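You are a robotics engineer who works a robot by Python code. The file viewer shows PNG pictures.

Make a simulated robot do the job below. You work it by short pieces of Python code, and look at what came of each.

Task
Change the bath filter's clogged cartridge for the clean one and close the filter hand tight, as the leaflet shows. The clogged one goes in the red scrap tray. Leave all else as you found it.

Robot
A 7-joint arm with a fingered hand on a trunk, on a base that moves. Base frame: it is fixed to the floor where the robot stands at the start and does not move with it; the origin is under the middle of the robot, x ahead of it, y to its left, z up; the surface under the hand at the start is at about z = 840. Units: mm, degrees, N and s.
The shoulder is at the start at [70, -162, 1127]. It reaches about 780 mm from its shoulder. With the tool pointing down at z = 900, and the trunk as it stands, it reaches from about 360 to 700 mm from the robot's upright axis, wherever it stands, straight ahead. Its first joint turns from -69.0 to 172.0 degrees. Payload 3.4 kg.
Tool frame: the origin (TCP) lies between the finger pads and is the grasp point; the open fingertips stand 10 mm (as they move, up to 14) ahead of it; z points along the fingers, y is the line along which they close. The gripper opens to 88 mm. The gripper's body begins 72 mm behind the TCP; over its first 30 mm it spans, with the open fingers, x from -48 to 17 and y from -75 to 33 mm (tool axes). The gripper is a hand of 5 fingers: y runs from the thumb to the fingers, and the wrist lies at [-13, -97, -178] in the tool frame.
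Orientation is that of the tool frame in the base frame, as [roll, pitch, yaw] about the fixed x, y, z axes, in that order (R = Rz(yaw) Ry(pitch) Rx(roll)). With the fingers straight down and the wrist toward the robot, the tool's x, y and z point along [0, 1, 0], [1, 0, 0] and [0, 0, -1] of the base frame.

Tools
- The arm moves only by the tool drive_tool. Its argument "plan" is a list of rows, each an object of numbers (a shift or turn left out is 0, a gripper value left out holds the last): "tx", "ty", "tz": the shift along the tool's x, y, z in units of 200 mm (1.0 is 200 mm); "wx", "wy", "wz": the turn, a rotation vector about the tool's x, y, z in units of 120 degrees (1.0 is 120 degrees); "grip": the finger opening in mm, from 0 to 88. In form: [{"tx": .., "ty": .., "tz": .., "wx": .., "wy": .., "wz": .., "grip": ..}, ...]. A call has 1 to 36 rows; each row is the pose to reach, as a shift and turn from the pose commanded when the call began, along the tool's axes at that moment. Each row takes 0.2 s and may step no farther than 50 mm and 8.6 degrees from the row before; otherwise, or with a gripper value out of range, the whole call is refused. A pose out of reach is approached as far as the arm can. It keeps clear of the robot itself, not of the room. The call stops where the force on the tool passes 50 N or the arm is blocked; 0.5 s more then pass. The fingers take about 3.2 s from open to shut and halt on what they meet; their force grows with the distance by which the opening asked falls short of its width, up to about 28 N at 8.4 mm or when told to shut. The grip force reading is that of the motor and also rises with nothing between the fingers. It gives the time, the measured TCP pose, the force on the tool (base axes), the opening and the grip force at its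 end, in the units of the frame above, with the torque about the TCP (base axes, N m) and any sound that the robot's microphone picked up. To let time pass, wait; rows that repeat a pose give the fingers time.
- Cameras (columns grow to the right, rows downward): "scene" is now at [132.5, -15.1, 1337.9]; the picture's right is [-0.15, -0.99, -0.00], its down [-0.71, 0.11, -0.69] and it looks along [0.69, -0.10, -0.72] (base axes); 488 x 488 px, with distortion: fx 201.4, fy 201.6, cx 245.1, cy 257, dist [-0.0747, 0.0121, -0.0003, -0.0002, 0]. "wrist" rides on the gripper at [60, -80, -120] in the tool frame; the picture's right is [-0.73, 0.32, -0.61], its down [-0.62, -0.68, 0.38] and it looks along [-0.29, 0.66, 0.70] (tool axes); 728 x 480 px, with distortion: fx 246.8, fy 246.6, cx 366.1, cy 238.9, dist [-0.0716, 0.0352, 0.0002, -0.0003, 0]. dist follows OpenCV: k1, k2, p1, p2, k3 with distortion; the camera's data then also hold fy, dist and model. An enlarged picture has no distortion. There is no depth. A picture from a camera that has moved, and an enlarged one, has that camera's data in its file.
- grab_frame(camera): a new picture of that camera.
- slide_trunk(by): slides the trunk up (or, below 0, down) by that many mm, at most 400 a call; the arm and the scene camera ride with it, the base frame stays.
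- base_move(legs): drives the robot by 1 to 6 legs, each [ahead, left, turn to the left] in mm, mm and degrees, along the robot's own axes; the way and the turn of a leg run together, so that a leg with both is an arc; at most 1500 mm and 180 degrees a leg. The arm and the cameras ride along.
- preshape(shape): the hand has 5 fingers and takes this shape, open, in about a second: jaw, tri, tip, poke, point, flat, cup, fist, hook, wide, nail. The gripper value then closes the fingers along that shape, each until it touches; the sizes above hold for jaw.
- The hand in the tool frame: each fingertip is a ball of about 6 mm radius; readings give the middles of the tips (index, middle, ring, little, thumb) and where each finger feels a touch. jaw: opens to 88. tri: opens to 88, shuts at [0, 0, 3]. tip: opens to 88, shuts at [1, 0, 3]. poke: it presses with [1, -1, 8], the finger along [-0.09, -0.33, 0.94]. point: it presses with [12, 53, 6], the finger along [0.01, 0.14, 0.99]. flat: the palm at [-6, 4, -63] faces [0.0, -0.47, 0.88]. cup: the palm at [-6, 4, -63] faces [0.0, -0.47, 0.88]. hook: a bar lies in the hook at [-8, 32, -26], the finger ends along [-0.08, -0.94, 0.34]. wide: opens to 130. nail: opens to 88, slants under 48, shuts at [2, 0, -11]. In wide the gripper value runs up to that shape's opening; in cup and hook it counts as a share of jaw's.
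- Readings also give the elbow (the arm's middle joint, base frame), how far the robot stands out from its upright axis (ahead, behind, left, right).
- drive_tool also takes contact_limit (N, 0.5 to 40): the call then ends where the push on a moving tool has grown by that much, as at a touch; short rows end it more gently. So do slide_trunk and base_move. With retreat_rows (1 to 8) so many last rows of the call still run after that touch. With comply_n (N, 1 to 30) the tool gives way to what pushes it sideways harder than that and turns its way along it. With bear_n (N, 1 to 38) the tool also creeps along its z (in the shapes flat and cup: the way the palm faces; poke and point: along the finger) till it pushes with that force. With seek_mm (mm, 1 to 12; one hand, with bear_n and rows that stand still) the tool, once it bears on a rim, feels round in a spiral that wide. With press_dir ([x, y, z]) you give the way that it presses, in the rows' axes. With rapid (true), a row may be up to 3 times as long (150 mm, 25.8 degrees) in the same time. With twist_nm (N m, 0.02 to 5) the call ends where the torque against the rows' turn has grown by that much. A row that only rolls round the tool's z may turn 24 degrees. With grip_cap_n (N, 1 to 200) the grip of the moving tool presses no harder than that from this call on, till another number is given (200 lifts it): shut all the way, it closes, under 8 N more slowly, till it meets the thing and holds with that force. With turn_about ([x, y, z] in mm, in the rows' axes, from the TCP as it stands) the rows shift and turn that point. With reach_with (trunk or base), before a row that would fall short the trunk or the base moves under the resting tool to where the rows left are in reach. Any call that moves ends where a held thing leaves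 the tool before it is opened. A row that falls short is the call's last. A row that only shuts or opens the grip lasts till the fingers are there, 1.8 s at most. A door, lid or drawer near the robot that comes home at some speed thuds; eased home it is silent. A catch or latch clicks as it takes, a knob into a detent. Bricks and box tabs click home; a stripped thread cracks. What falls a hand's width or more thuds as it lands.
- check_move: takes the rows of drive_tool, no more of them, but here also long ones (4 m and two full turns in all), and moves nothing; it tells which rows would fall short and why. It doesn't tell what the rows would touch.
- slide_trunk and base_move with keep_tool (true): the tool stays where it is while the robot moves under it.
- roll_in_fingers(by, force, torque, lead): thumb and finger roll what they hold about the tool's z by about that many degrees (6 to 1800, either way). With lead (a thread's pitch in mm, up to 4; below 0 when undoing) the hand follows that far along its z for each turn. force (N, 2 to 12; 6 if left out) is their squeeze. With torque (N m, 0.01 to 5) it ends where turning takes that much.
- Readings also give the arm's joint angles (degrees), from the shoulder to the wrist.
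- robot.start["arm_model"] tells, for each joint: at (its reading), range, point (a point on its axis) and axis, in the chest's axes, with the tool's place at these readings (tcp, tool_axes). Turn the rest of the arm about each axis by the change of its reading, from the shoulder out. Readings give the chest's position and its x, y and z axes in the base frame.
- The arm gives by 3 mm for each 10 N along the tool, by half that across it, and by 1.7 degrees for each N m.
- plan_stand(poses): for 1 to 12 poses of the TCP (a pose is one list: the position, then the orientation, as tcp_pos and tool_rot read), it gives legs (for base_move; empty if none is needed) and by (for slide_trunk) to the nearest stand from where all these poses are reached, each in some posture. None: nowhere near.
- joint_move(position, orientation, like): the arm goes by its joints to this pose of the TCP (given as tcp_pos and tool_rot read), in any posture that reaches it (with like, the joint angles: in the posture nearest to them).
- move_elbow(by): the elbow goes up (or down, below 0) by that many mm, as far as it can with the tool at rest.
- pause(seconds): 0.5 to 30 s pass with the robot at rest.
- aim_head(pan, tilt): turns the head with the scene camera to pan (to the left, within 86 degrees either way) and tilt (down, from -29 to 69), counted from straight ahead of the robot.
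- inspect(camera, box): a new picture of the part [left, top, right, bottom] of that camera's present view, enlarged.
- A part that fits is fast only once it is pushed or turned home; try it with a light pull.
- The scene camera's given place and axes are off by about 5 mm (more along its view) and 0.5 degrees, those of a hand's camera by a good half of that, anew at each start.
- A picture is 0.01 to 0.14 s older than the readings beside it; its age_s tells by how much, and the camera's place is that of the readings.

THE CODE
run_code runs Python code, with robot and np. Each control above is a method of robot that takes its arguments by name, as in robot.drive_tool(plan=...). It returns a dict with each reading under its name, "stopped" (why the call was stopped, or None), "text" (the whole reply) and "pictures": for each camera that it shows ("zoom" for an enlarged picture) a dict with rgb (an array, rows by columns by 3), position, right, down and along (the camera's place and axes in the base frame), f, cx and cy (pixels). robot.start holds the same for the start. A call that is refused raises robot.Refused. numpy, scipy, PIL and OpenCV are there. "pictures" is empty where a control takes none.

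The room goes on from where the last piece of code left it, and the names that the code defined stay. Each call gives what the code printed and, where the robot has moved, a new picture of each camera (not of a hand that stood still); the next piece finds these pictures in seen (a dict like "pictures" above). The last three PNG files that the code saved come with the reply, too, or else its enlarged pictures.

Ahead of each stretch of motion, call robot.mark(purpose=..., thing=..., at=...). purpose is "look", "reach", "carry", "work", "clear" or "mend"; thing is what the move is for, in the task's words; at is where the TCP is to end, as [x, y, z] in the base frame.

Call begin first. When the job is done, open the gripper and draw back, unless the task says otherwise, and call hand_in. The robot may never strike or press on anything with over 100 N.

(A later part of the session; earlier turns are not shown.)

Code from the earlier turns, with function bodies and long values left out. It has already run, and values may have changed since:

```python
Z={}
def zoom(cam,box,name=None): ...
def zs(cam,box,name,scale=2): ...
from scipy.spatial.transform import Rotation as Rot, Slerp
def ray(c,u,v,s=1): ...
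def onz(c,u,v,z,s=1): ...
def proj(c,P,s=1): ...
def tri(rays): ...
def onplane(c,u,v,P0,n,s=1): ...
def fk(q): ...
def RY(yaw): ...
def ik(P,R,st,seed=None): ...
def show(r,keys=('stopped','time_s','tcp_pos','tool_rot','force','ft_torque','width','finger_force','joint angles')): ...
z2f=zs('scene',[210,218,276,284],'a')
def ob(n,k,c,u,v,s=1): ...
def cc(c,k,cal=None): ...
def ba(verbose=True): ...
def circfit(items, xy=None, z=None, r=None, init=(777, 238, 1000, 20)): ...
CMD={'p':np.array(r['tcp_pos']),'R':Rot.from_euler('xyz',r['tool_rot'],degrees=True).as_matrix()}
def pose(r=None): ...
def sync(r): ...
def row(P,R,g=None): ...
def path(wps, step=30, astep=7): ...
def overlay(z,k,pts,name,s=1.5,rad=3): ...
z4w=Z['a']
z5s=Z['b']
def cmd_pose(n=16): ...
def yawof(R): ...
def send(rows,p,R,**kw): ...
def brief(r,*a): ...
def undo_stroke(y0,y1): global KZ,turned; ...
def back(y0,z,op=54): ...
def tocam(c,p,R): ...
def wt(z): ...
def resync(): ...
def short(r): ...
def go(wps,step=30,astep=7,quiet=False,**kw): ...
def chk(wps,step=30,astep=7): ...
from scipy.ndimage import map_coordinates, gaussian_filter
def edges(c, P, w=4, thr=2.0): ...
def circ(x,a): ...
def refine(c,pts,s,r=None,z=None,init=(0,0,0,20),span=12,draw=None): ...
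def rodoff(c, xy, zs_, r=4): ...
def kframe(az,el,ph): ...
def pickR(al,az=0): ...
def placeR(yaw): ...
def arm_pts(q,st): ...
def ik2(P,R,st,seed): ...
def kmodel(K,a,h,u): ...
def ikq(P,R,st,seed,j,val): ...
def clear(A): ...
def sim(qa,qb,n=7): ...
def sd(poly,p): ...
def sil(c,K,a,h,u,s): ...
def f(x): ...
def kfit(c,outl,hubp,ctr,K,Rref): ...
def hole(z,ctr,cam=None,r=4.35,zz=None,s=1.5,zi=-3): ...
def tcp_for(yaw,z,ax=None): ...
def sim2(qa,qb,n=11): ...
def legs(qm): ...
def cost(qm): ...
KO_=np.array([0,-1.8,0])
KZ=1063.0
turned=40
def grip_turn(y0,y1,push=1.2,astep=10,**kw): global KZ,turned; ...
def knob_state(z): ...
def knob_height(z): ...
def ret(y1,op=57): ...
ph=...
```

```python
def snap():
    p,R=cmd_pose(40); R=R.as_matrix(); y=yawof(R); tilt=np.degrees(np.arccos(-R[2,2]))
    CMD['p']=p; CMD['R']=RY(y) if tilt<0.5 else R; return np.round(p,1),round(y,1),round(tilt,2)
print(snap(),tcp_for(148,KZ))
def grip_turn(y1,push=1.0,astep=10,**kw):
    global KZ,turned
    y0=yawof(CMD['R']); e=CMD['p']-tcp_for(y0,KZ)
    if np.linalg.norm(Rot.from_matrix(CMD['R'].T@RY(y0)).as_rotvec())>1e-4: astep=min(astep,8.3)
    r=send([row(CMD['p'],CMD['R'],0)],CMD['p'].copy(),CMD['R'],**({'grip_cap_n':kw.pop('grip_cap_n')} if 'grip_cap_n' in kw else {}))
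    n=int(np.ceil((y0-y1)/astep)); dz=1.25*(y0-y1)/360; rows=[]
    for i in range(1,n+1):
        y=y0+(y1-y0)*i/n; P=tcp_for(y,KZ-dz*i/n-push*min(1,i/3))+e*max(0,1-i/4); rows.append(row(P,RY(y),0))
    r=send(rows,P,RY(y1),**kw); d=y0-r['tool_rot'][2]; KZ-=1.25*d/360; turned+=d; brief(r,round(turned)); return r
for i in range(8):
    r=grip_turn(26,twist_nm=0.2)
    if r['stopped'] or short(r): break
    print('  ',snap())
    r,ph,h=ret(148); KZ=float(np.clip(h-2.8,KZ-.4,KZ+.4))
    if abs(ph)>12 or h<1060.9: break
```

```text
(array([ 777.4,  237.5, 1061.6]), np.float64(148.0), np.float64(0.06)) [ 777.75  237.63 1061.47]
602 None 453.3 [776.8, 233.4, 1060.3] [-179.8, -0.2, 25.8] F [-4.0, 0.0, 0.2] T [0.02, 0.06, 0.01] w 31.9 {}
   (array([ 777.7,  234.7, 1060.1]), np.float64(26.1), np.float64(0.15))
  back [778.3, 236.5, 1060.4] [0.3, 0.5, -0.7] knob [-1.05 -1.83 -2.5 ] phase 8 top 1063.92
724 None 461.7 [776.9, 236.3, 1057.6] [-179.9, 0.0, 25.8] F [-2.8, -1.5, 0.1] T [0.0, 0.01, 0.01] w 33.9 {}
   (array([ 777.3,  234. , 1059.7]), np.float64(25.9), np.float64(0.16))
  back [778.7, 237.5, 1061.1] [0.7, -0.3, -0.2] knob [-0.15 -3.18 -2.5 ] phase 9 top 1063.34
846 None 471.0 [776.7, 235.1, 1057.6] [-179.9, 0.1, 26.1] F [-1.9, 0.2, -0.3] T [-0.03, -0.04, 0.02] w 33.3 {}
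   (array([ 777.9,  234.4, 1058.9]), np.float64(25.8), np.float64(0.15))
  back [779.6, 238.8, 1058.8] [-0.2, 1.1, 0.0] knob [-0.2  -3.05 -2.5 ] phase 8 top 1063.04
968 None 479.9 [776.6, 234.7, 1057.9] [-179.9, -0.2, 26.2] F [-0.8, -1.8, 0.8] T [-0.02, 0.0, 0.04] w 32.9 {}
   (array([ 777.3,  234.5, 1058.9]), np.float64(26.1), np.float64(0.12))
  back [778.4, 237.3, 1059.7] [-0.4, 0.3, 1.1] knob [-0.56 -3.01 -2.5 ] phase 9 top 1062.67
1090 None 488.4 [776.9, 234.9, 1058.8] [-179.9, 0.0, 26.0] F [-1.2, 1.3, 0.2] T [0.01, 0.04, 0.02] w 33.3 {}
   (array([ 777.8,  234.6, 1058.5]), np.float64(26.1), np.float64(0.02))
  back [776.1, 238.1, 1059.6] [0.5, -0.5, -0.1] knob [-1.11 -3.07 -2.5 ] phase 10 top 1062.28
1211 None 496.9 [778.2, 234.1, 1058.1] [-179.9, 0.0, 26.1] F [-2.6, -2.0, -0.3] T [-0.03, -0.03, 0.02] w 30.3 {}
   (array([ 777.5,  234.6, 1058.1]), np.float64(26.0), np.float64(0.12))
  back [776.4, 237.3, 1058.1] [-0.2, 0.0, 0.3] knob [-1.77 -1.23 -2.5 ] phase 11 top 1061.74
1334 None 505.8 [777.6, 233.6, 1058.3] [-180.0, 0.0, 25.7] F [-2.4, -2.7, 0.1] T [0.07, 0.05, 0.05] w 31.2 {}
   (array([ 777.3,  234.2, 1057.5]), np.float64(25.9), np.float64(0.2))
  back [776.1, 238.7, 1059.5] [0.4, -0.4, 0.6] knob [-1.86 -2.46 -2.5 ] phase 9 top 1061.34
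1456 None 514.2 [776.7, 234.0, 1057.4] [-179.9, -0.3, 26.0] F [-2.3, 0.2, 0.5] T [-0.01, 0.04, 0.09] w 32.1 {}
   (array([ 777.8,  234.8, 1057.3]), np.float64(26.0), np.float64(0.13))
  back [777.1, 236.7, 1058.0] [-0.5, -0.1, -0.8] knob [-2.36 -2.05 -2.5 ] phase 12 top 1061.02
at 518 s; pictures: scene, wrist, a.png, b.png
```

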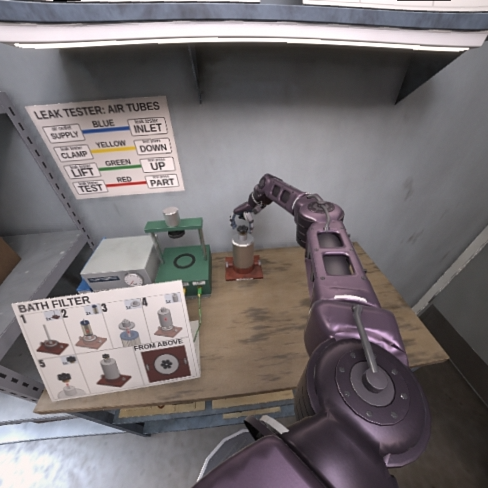

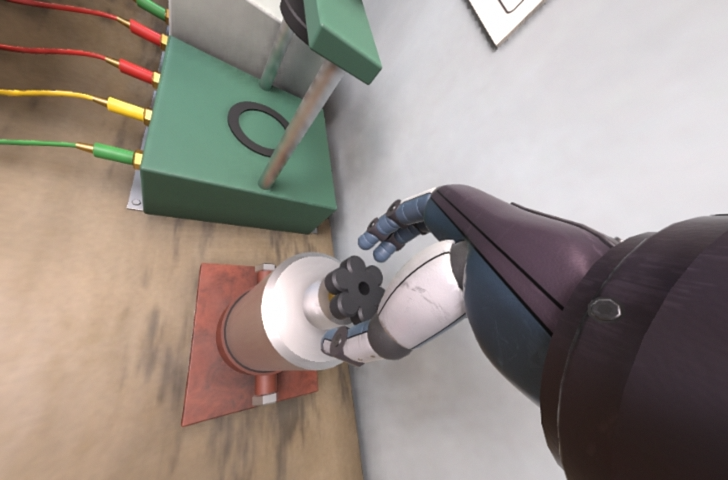

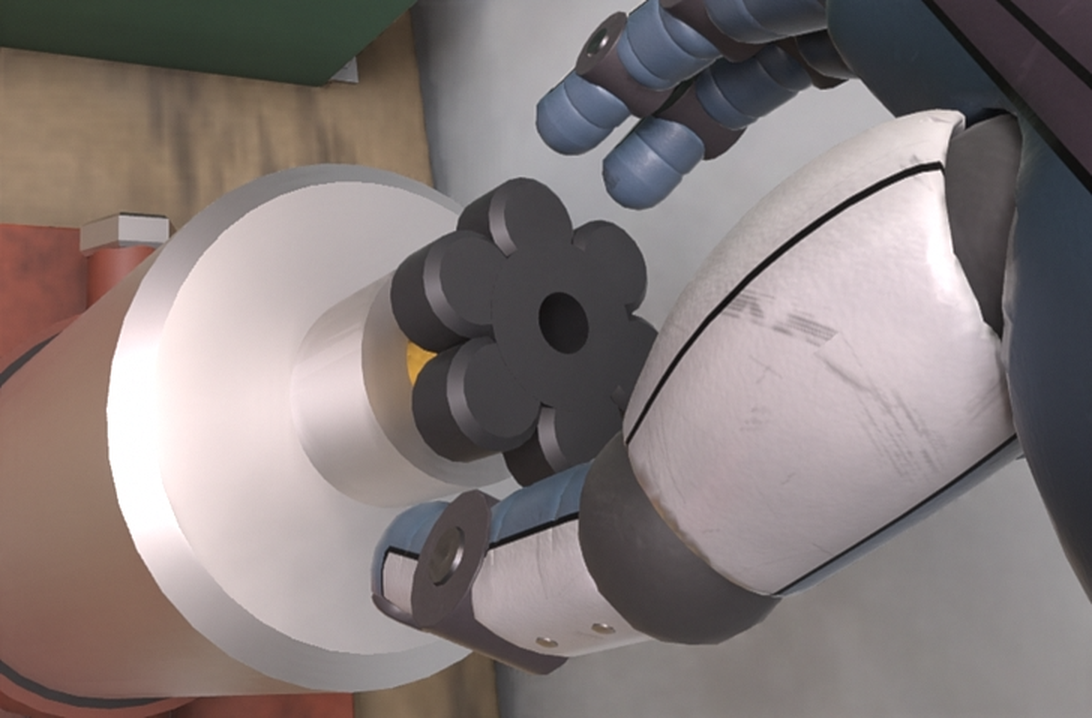

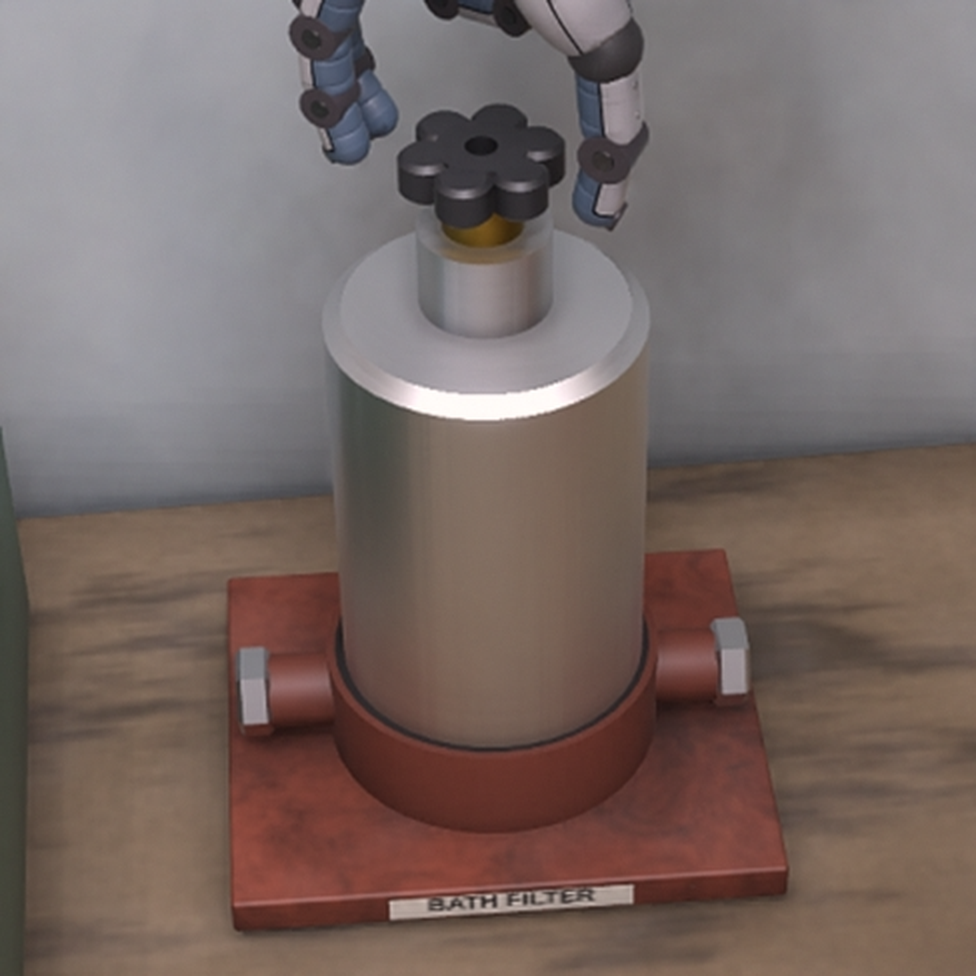

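```python
print(snap())
r=grip_turn(52,astep=6,twist_nm=0.25,grip_cap_n=14,push=0.3); print(r.get('touch'))
print(knob_state(zs('wrist',[270,215,450,375],'a',1.5))); zs('scene',[210,218,276,284],'b',2);
```

```text
(array([ 777.5,  237.4, 1058. ]), np.float64(147.9), np.float64(0.1))
1545 stopped in row 16: the torque grew by the amount asked; the commanded pose is now the measured one 524.0 [777.8, 235.7, 1056.9] [179.9, -0.1, 58.2] F [-1.2, 1.5, 0.2] T [0.0, -0.01, 0.27] w 31.3 {'stopped in row 16': 'the torque grew by the amount asked; the commanded pose is now the measured one'}
[[5.9, 17.4, 3.3], [-5.0, 20.7, 3.0], None, None, [0.2, -21.1, 1.9]]
(array([ 1.03, -1.89, -2.5 ]), 25)
at 524 s; pictures: scene, wrist, a.png, b.png
```

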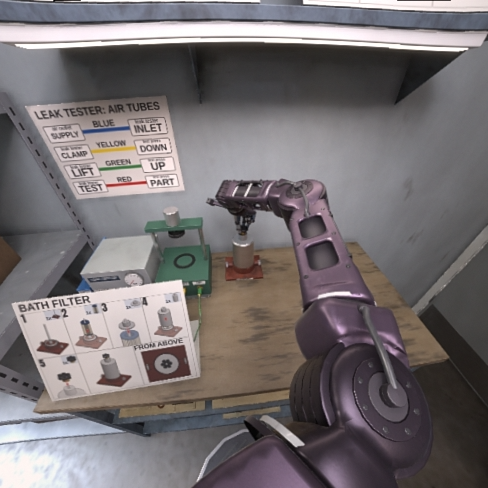

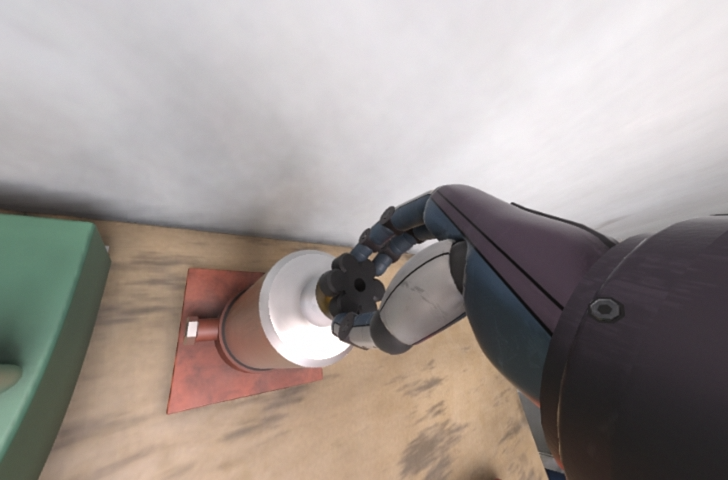

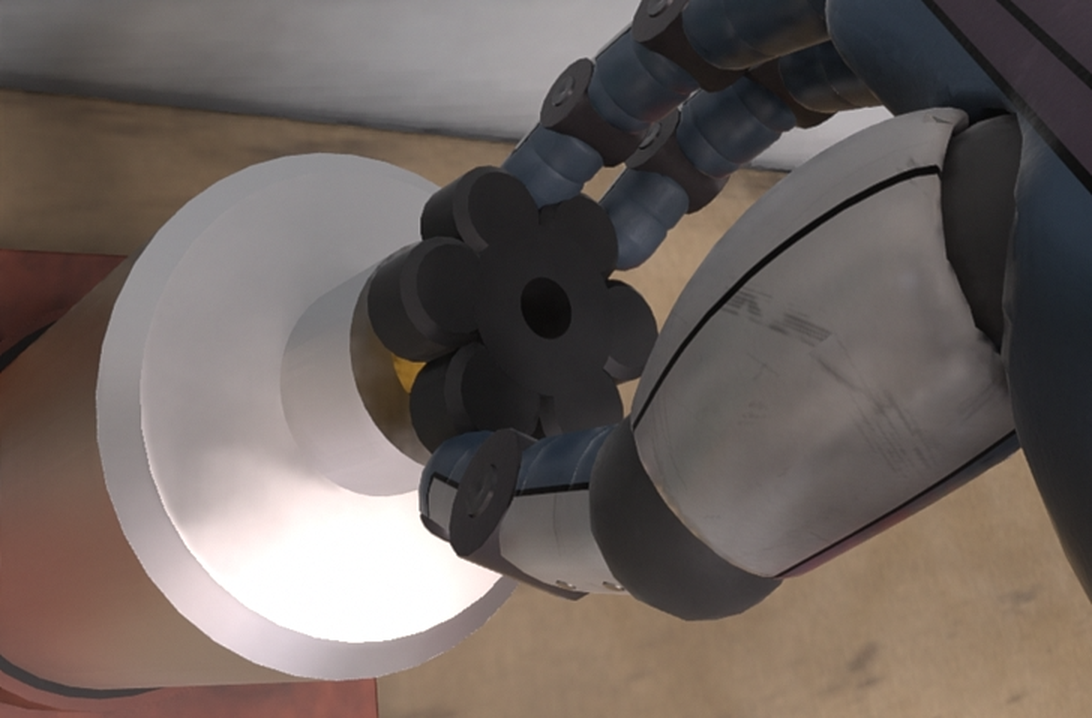

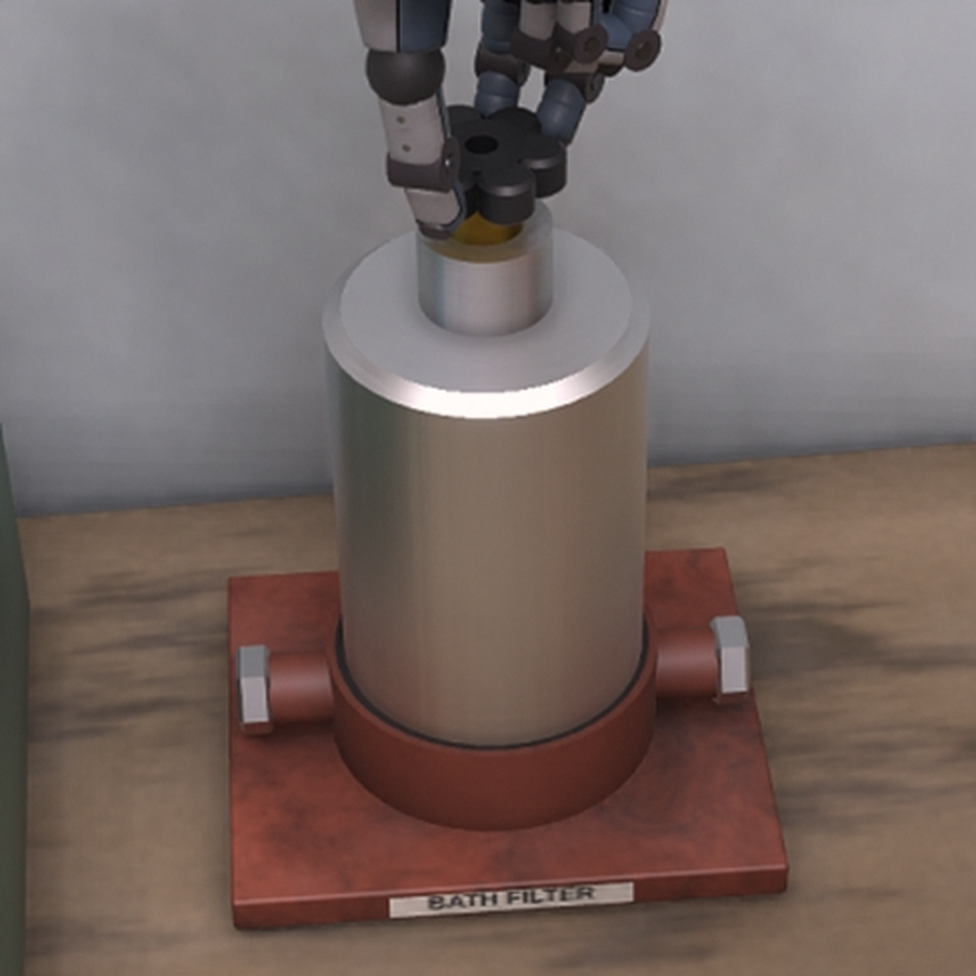

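```python
print(snap(),knob_height(Z['b']))
r=send([row(CMD['p'],CMD['R'],0)]*2,CMD['p'].copy(),CMD['R'],grip_cap_n=27); brief(r,'grip',r['finger_force'])
y0=yawof(CMD['R']); ax=(CMD['p']+CMD['R']@KO_)[:2]; z0=CMD['p'][2]
ys=np.linspace(y0,28,13)[1:]
r=send([row(tcp_for(y,z0,ax),RY(y),0) for y in ys],tcp_for(28,z0,ax),RY(28),twist_nm=0.5); brief(r,r['finger_force']); print(r.get('touch'))
print(knob_state(zs('wrist',[270,215,450,375],'a',1.5))); zs('scene',[210,218,276,284],'b',2);
```

```text
(array([ 778.7,  235.9, 1057.6]), np.float64(58.0), np.float64(0.36)) 1060.79
grip 26.4 None 524.9 [777.4, 236.2, 1057.9] [179.9, -0.1, 58.3] F [-3.2, 2.6, 0.0] T [0.0, 0.0, 0.34] w 26.7 {'mean force': [-2.82, 1.88, -0.27]}
26.6 None 528.4 [778.3, 238.7, 1058.8] [-180.0, 0.0, 29.3] F [-0.1, 5.4, 0.2] T [-0.01, 0.01, 0.66] w 24.3 {}
[[7.8, 20.3, 3.0], [-6.7, 19.2, 4.0], None, None, [-2.5, -19.8, 2.2]]
(array([-0.21, -0.21, -2.5 ]), -26)
at 528 s; pictures: scene, wrist, a.png, b.png
```

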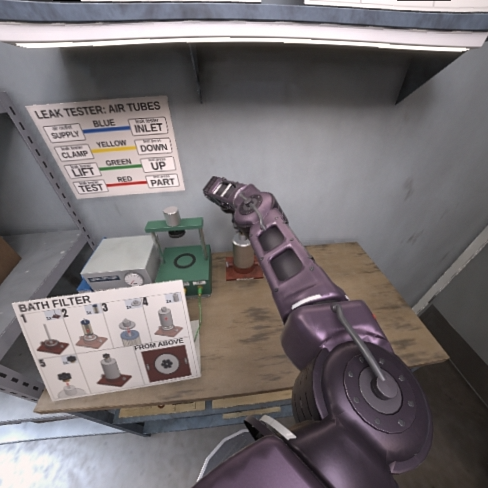

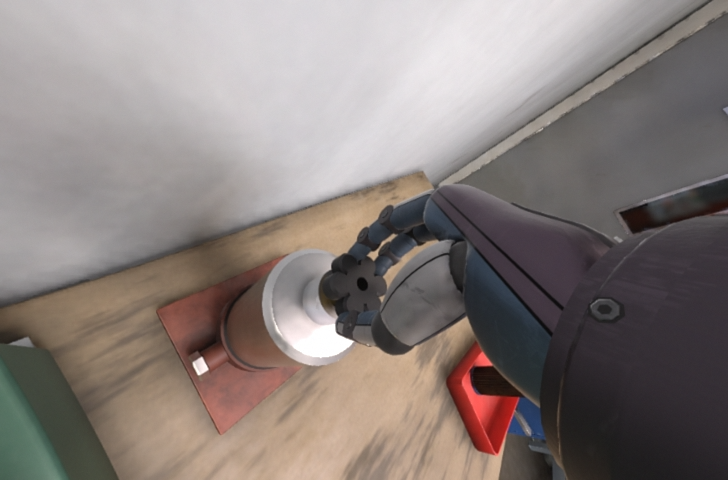

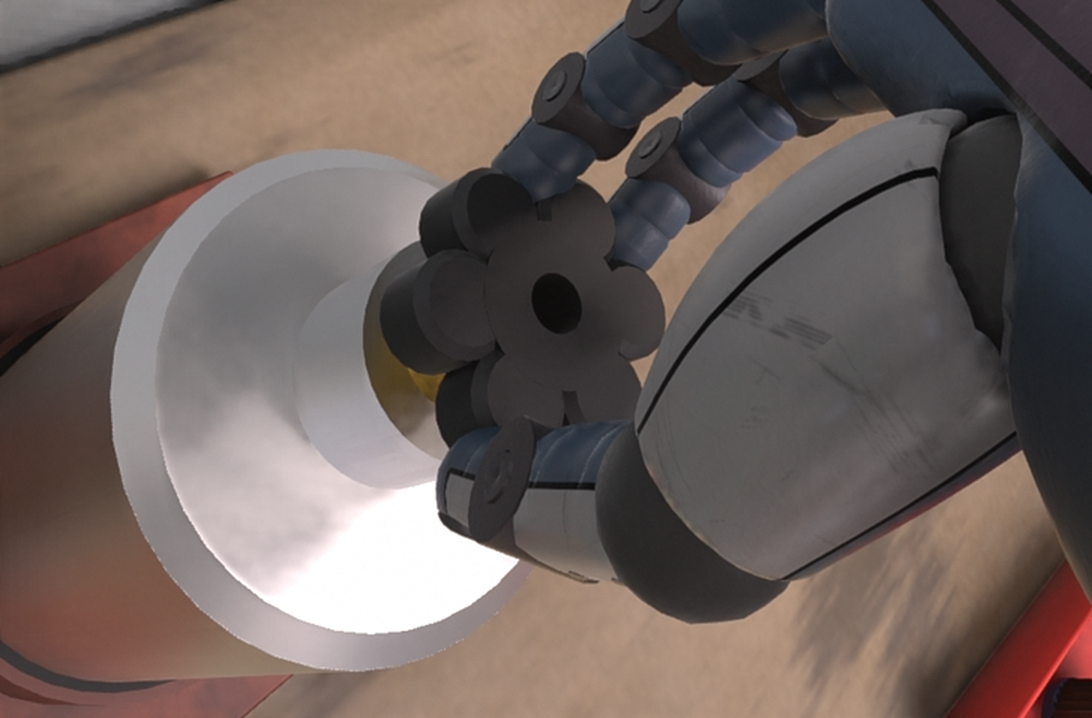

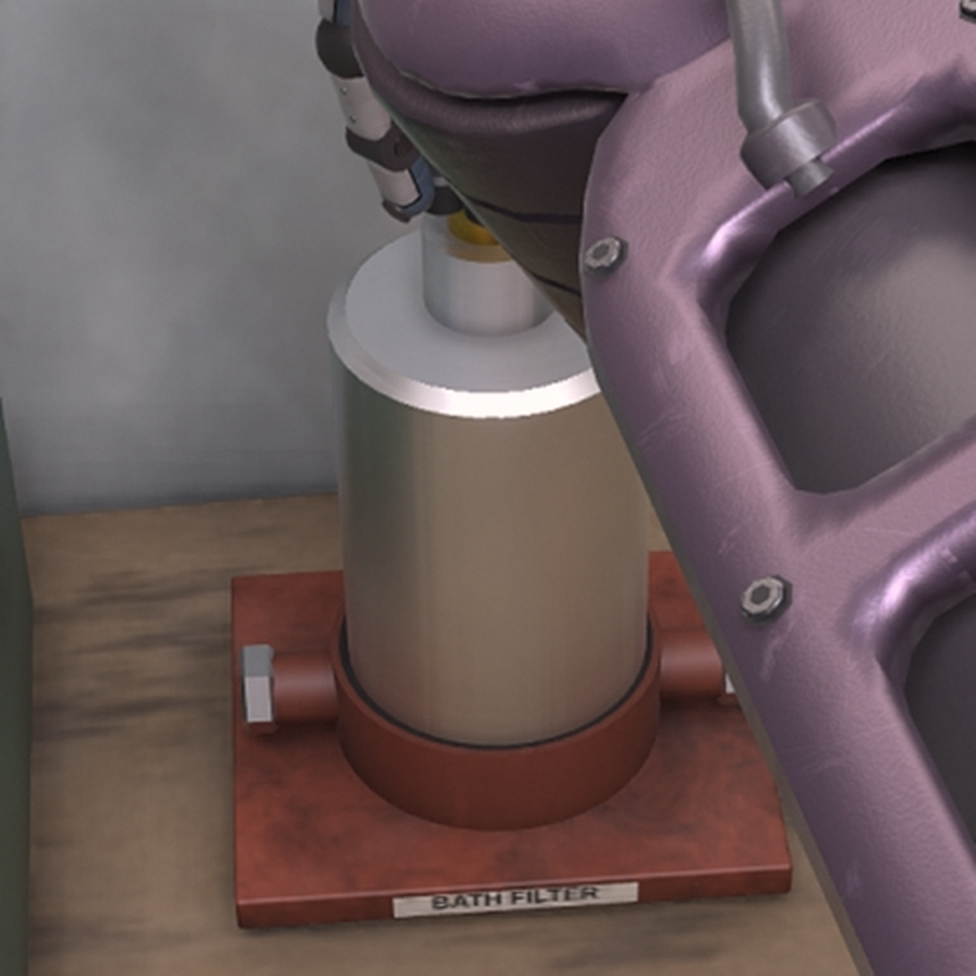

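```python
print(snap()); KZ=1057.8
r,ph,h=ret(124)
print(snap())
r=send([row(CMD['p'],CMD['R'],0)]*2,CMD['p'].copy(),CMD['R']); brief(r,'grip',r['finger_force'])
y0=yawof(CMD['R']); ax=(CMD['p']+CMD['R']@KO_)[:2]; z0=CMD['p'][2]
ys=np.linspace(y0,84,17)[1:]
r=send([row(tcp_for(y,z0,ax),RY(y),0) for y in ys],tcp_for(84,z0,ax),RY(84),twist_nm=float(0.95-r['ft_torque'][2])); brief(r,r['finger_force']); print(r.get('touch'))
print(knob_state(zs('wrist',[270,215,450,375],'a',1.5))); zs('scene',[210,218,276,284],'b',2);
```

```text
(array([ 777.8,  235.7, 1057.7]), np.float64(28.2), np.float64(0.29))
  back [777.9, 236.7, 1058.7] [-0.7, 0.2, 0.4] knob [-0.05 -1.68 -2.5 ] phase 1 top 1060.89
(array([ 778.5,  236.9, 1058. ]), np.float64(124.0), np.float64(0.26))
grip 21.3 None 534.3 [776.5, 236.0, 1058.0] [179.7, 0.2, 123.9] F [-0.6, 0.4, 0.0] T [0.07, -0.04, 0.0] w 31.1 {'mean force': [0.02, -0.03, 0.13]}
26.8 None 539.4 [776.8, 235.6, 1058.1] [179.7, -0.5, 85.6] F [-3.6, 2.1, -0.1] T [0.05, -0.11, 0.83] w 20.9 {}
[[7.0, 18.9, 3.2], [-8.1, 16.3, 4.3], None, None, [-6.2, -16.7, 1.3]]
(array([ 1.36, -1.64, -2.5 ]), 29)
at 539 s; pictures: scene, wrist, a.png, b.png
```

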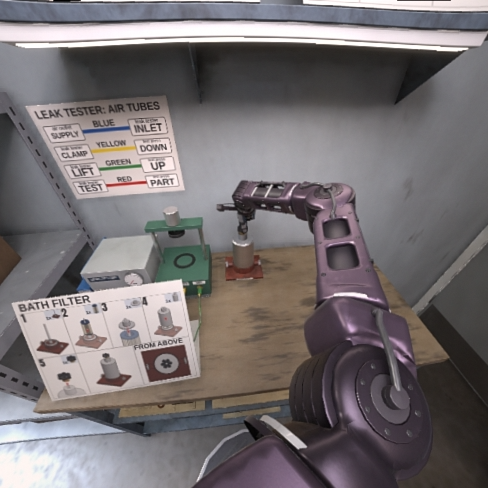

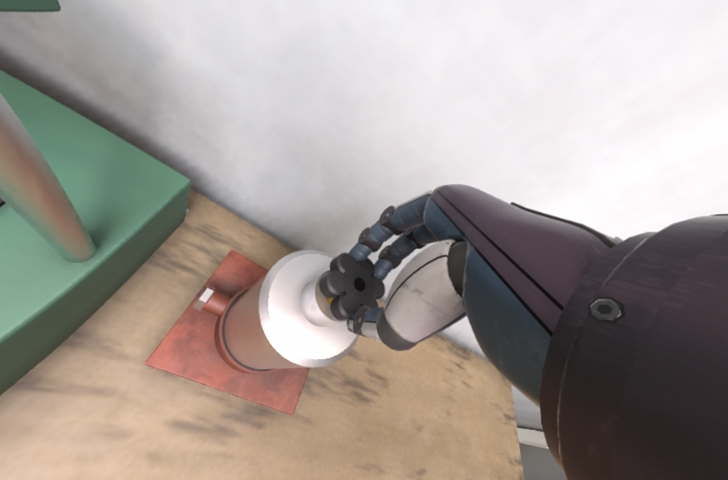

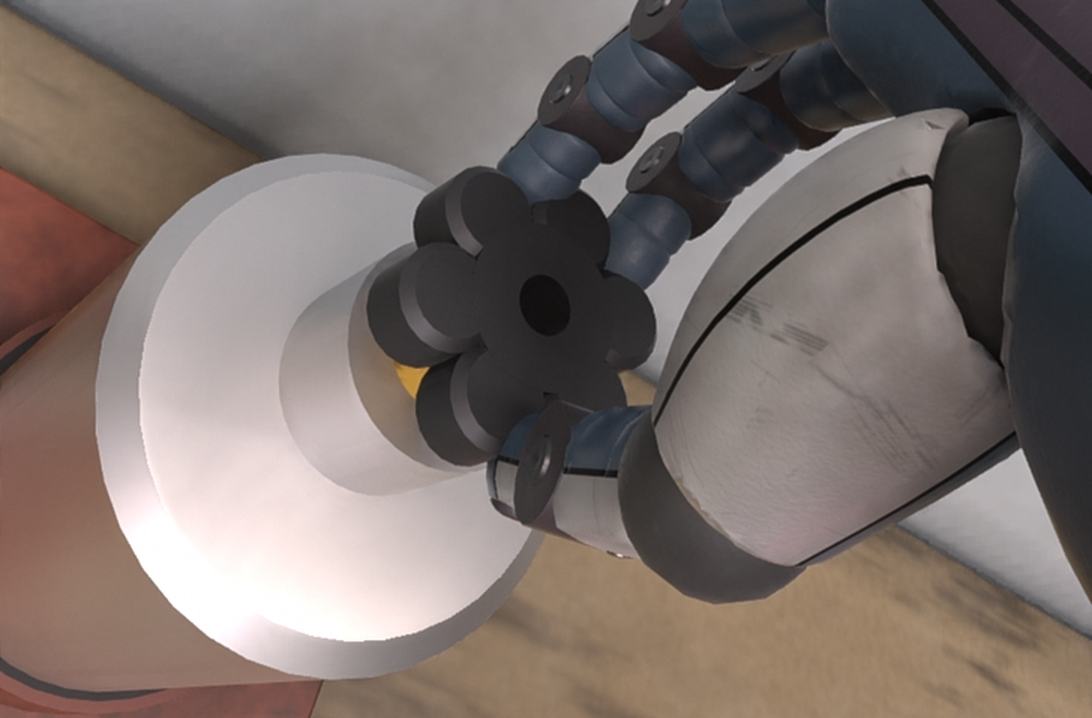

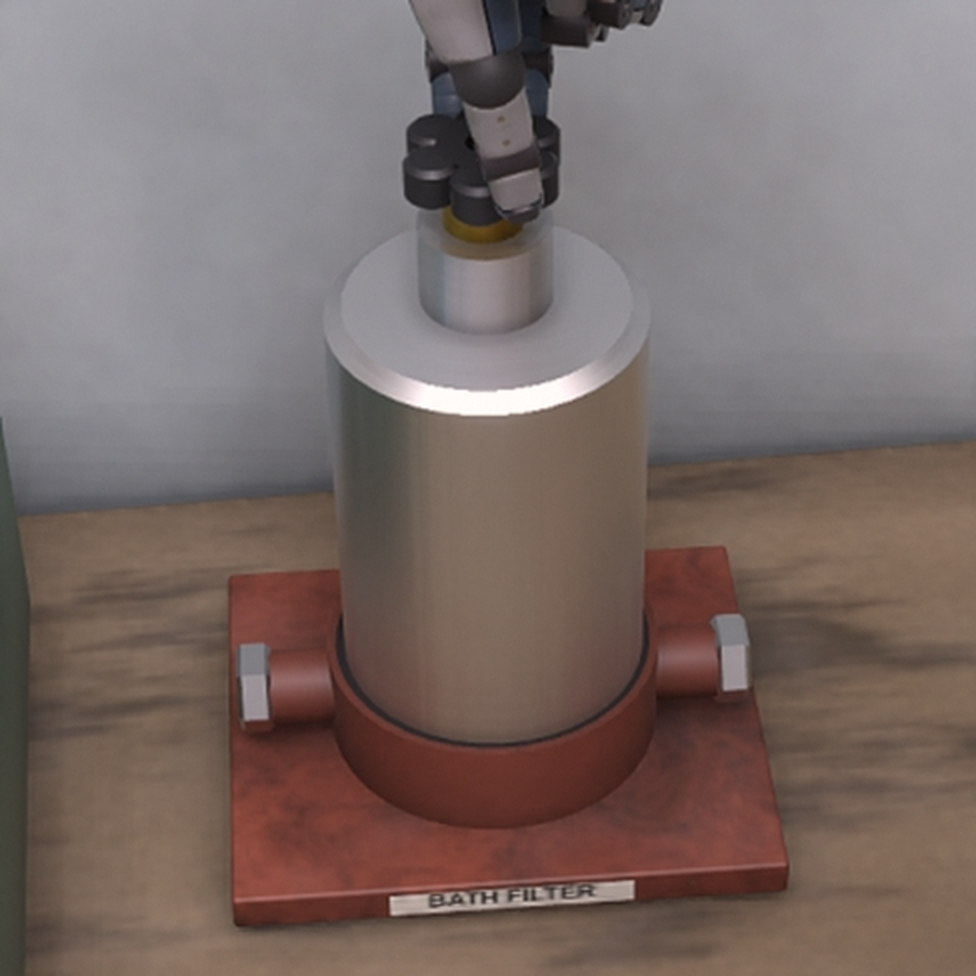

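```python
print(snap())
robot.mark(purpose='clear',thing='bath filter',at=[680,60,1130])
r=go([(CMD['p'],None,60)],quiet=True)
r=go([(CMD['p']+[0,0,20],86,62,10),([772,232,1105],88,70,15),([735,170,1128],88,88,28),([680,60,1130],82,88,32)])
zf=zs('scene',[210,218,276,284],'a',2); print(knob_height(zf))
zs('scene',[150,200,420,420],'b',2); zs('wrist',[0,40,480,480],'c',1.5);
```

```text
(array([ 778.8,  235.3, 1058. ]), np.float64(83.9), np.float64(0.36))
{'stopped': None, 'time_s': 545.1, 'tcp_pos': [679.5, 61.7, 1129.1], 'tool_rot': [180.0, -0.4, 82.1], 'force': [1.0, -0.8, 0.0], 'ft_torque': [-0.06, 0.03, -0.01], 'width': 81.3, 'finger_force': 0.1, 'joint angles': [121.6, 99.3, -107.9, 98.4, 59.2, -79.2, 49.0]}
  + {"joints allow a turn about the tool's z of": [0.0, -80.0]}
1060.95
at 547 s; pictures: scene, wrist, a.png, b.png, c.png
```

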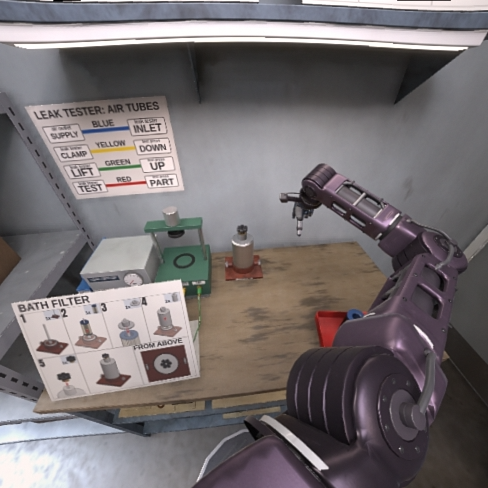

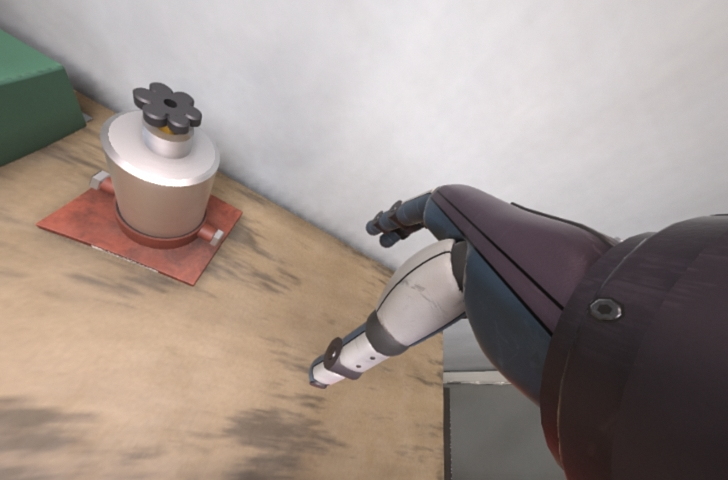

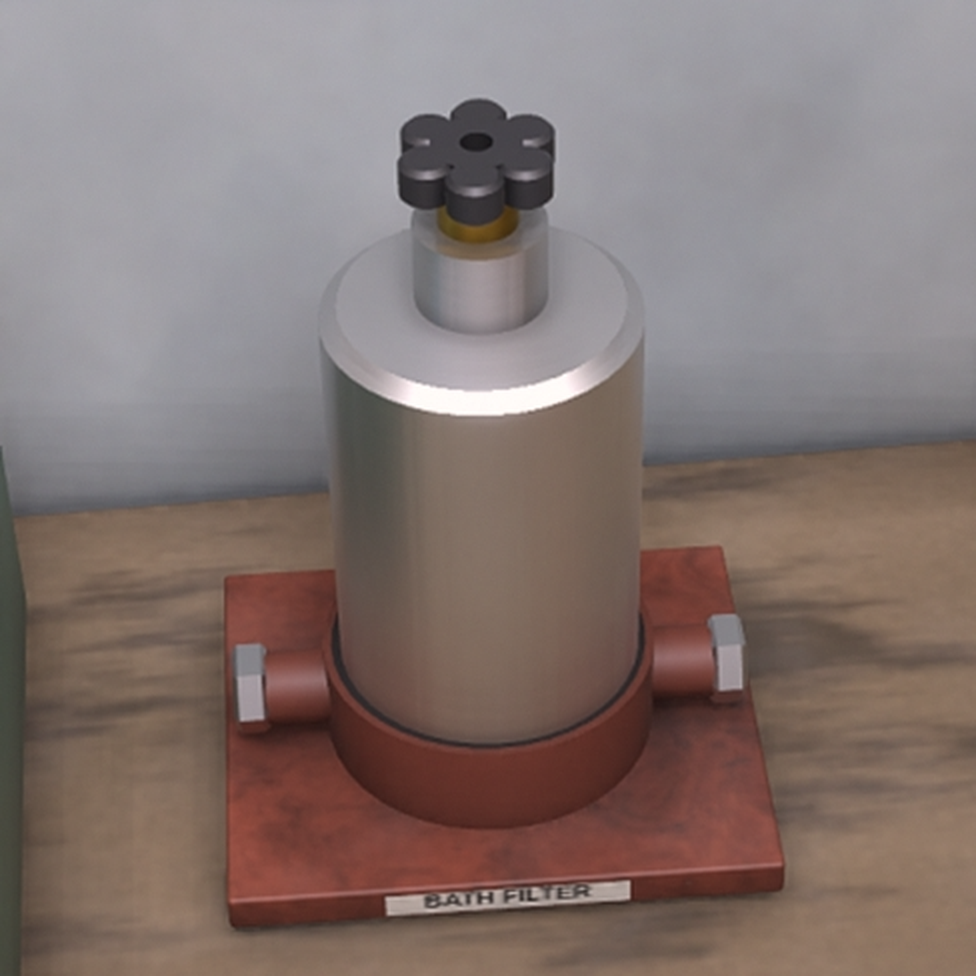

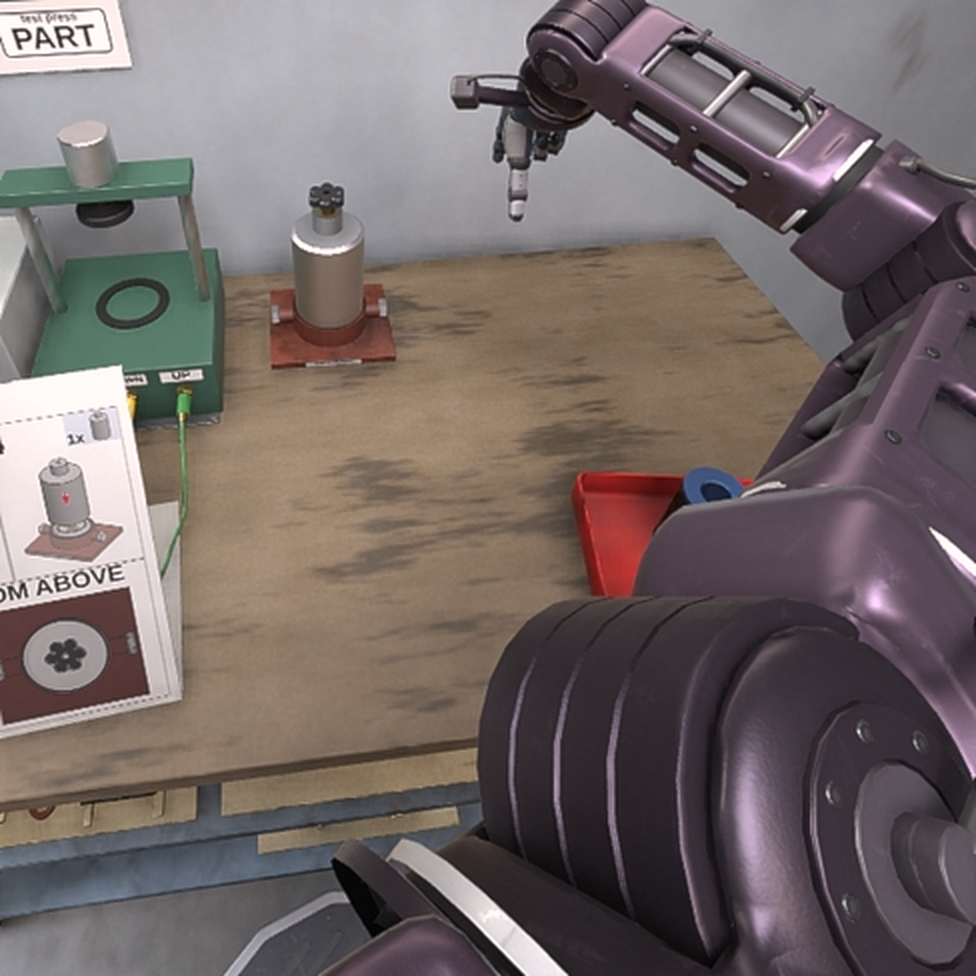

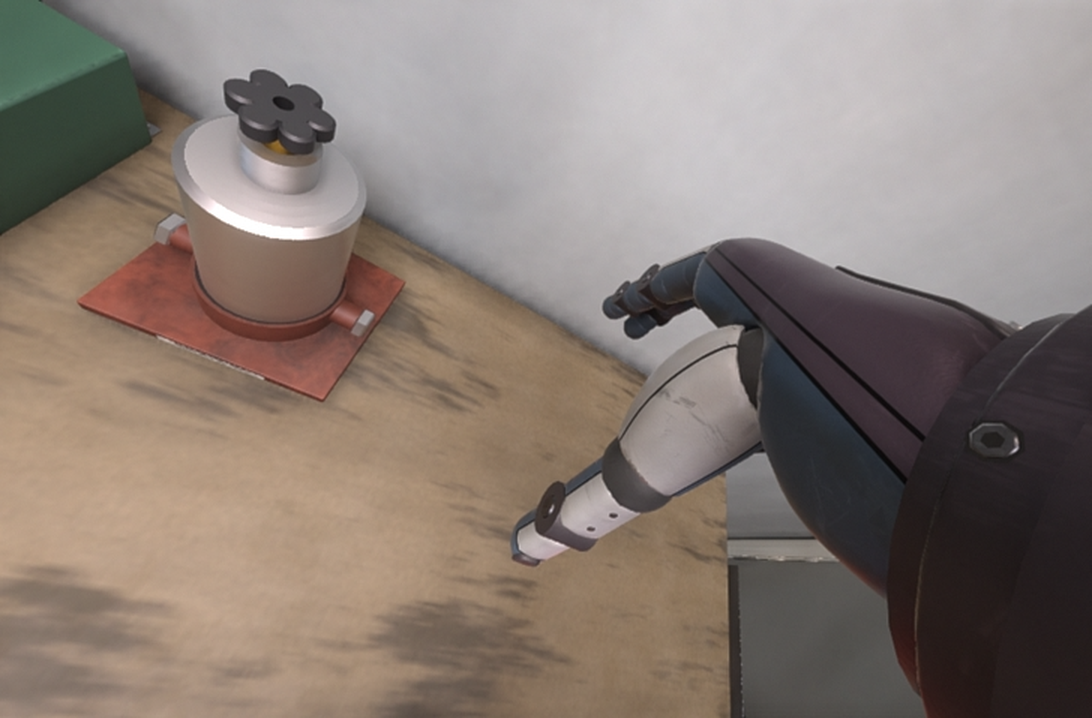

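Request:
hand_in()

```text
Handed in.
```

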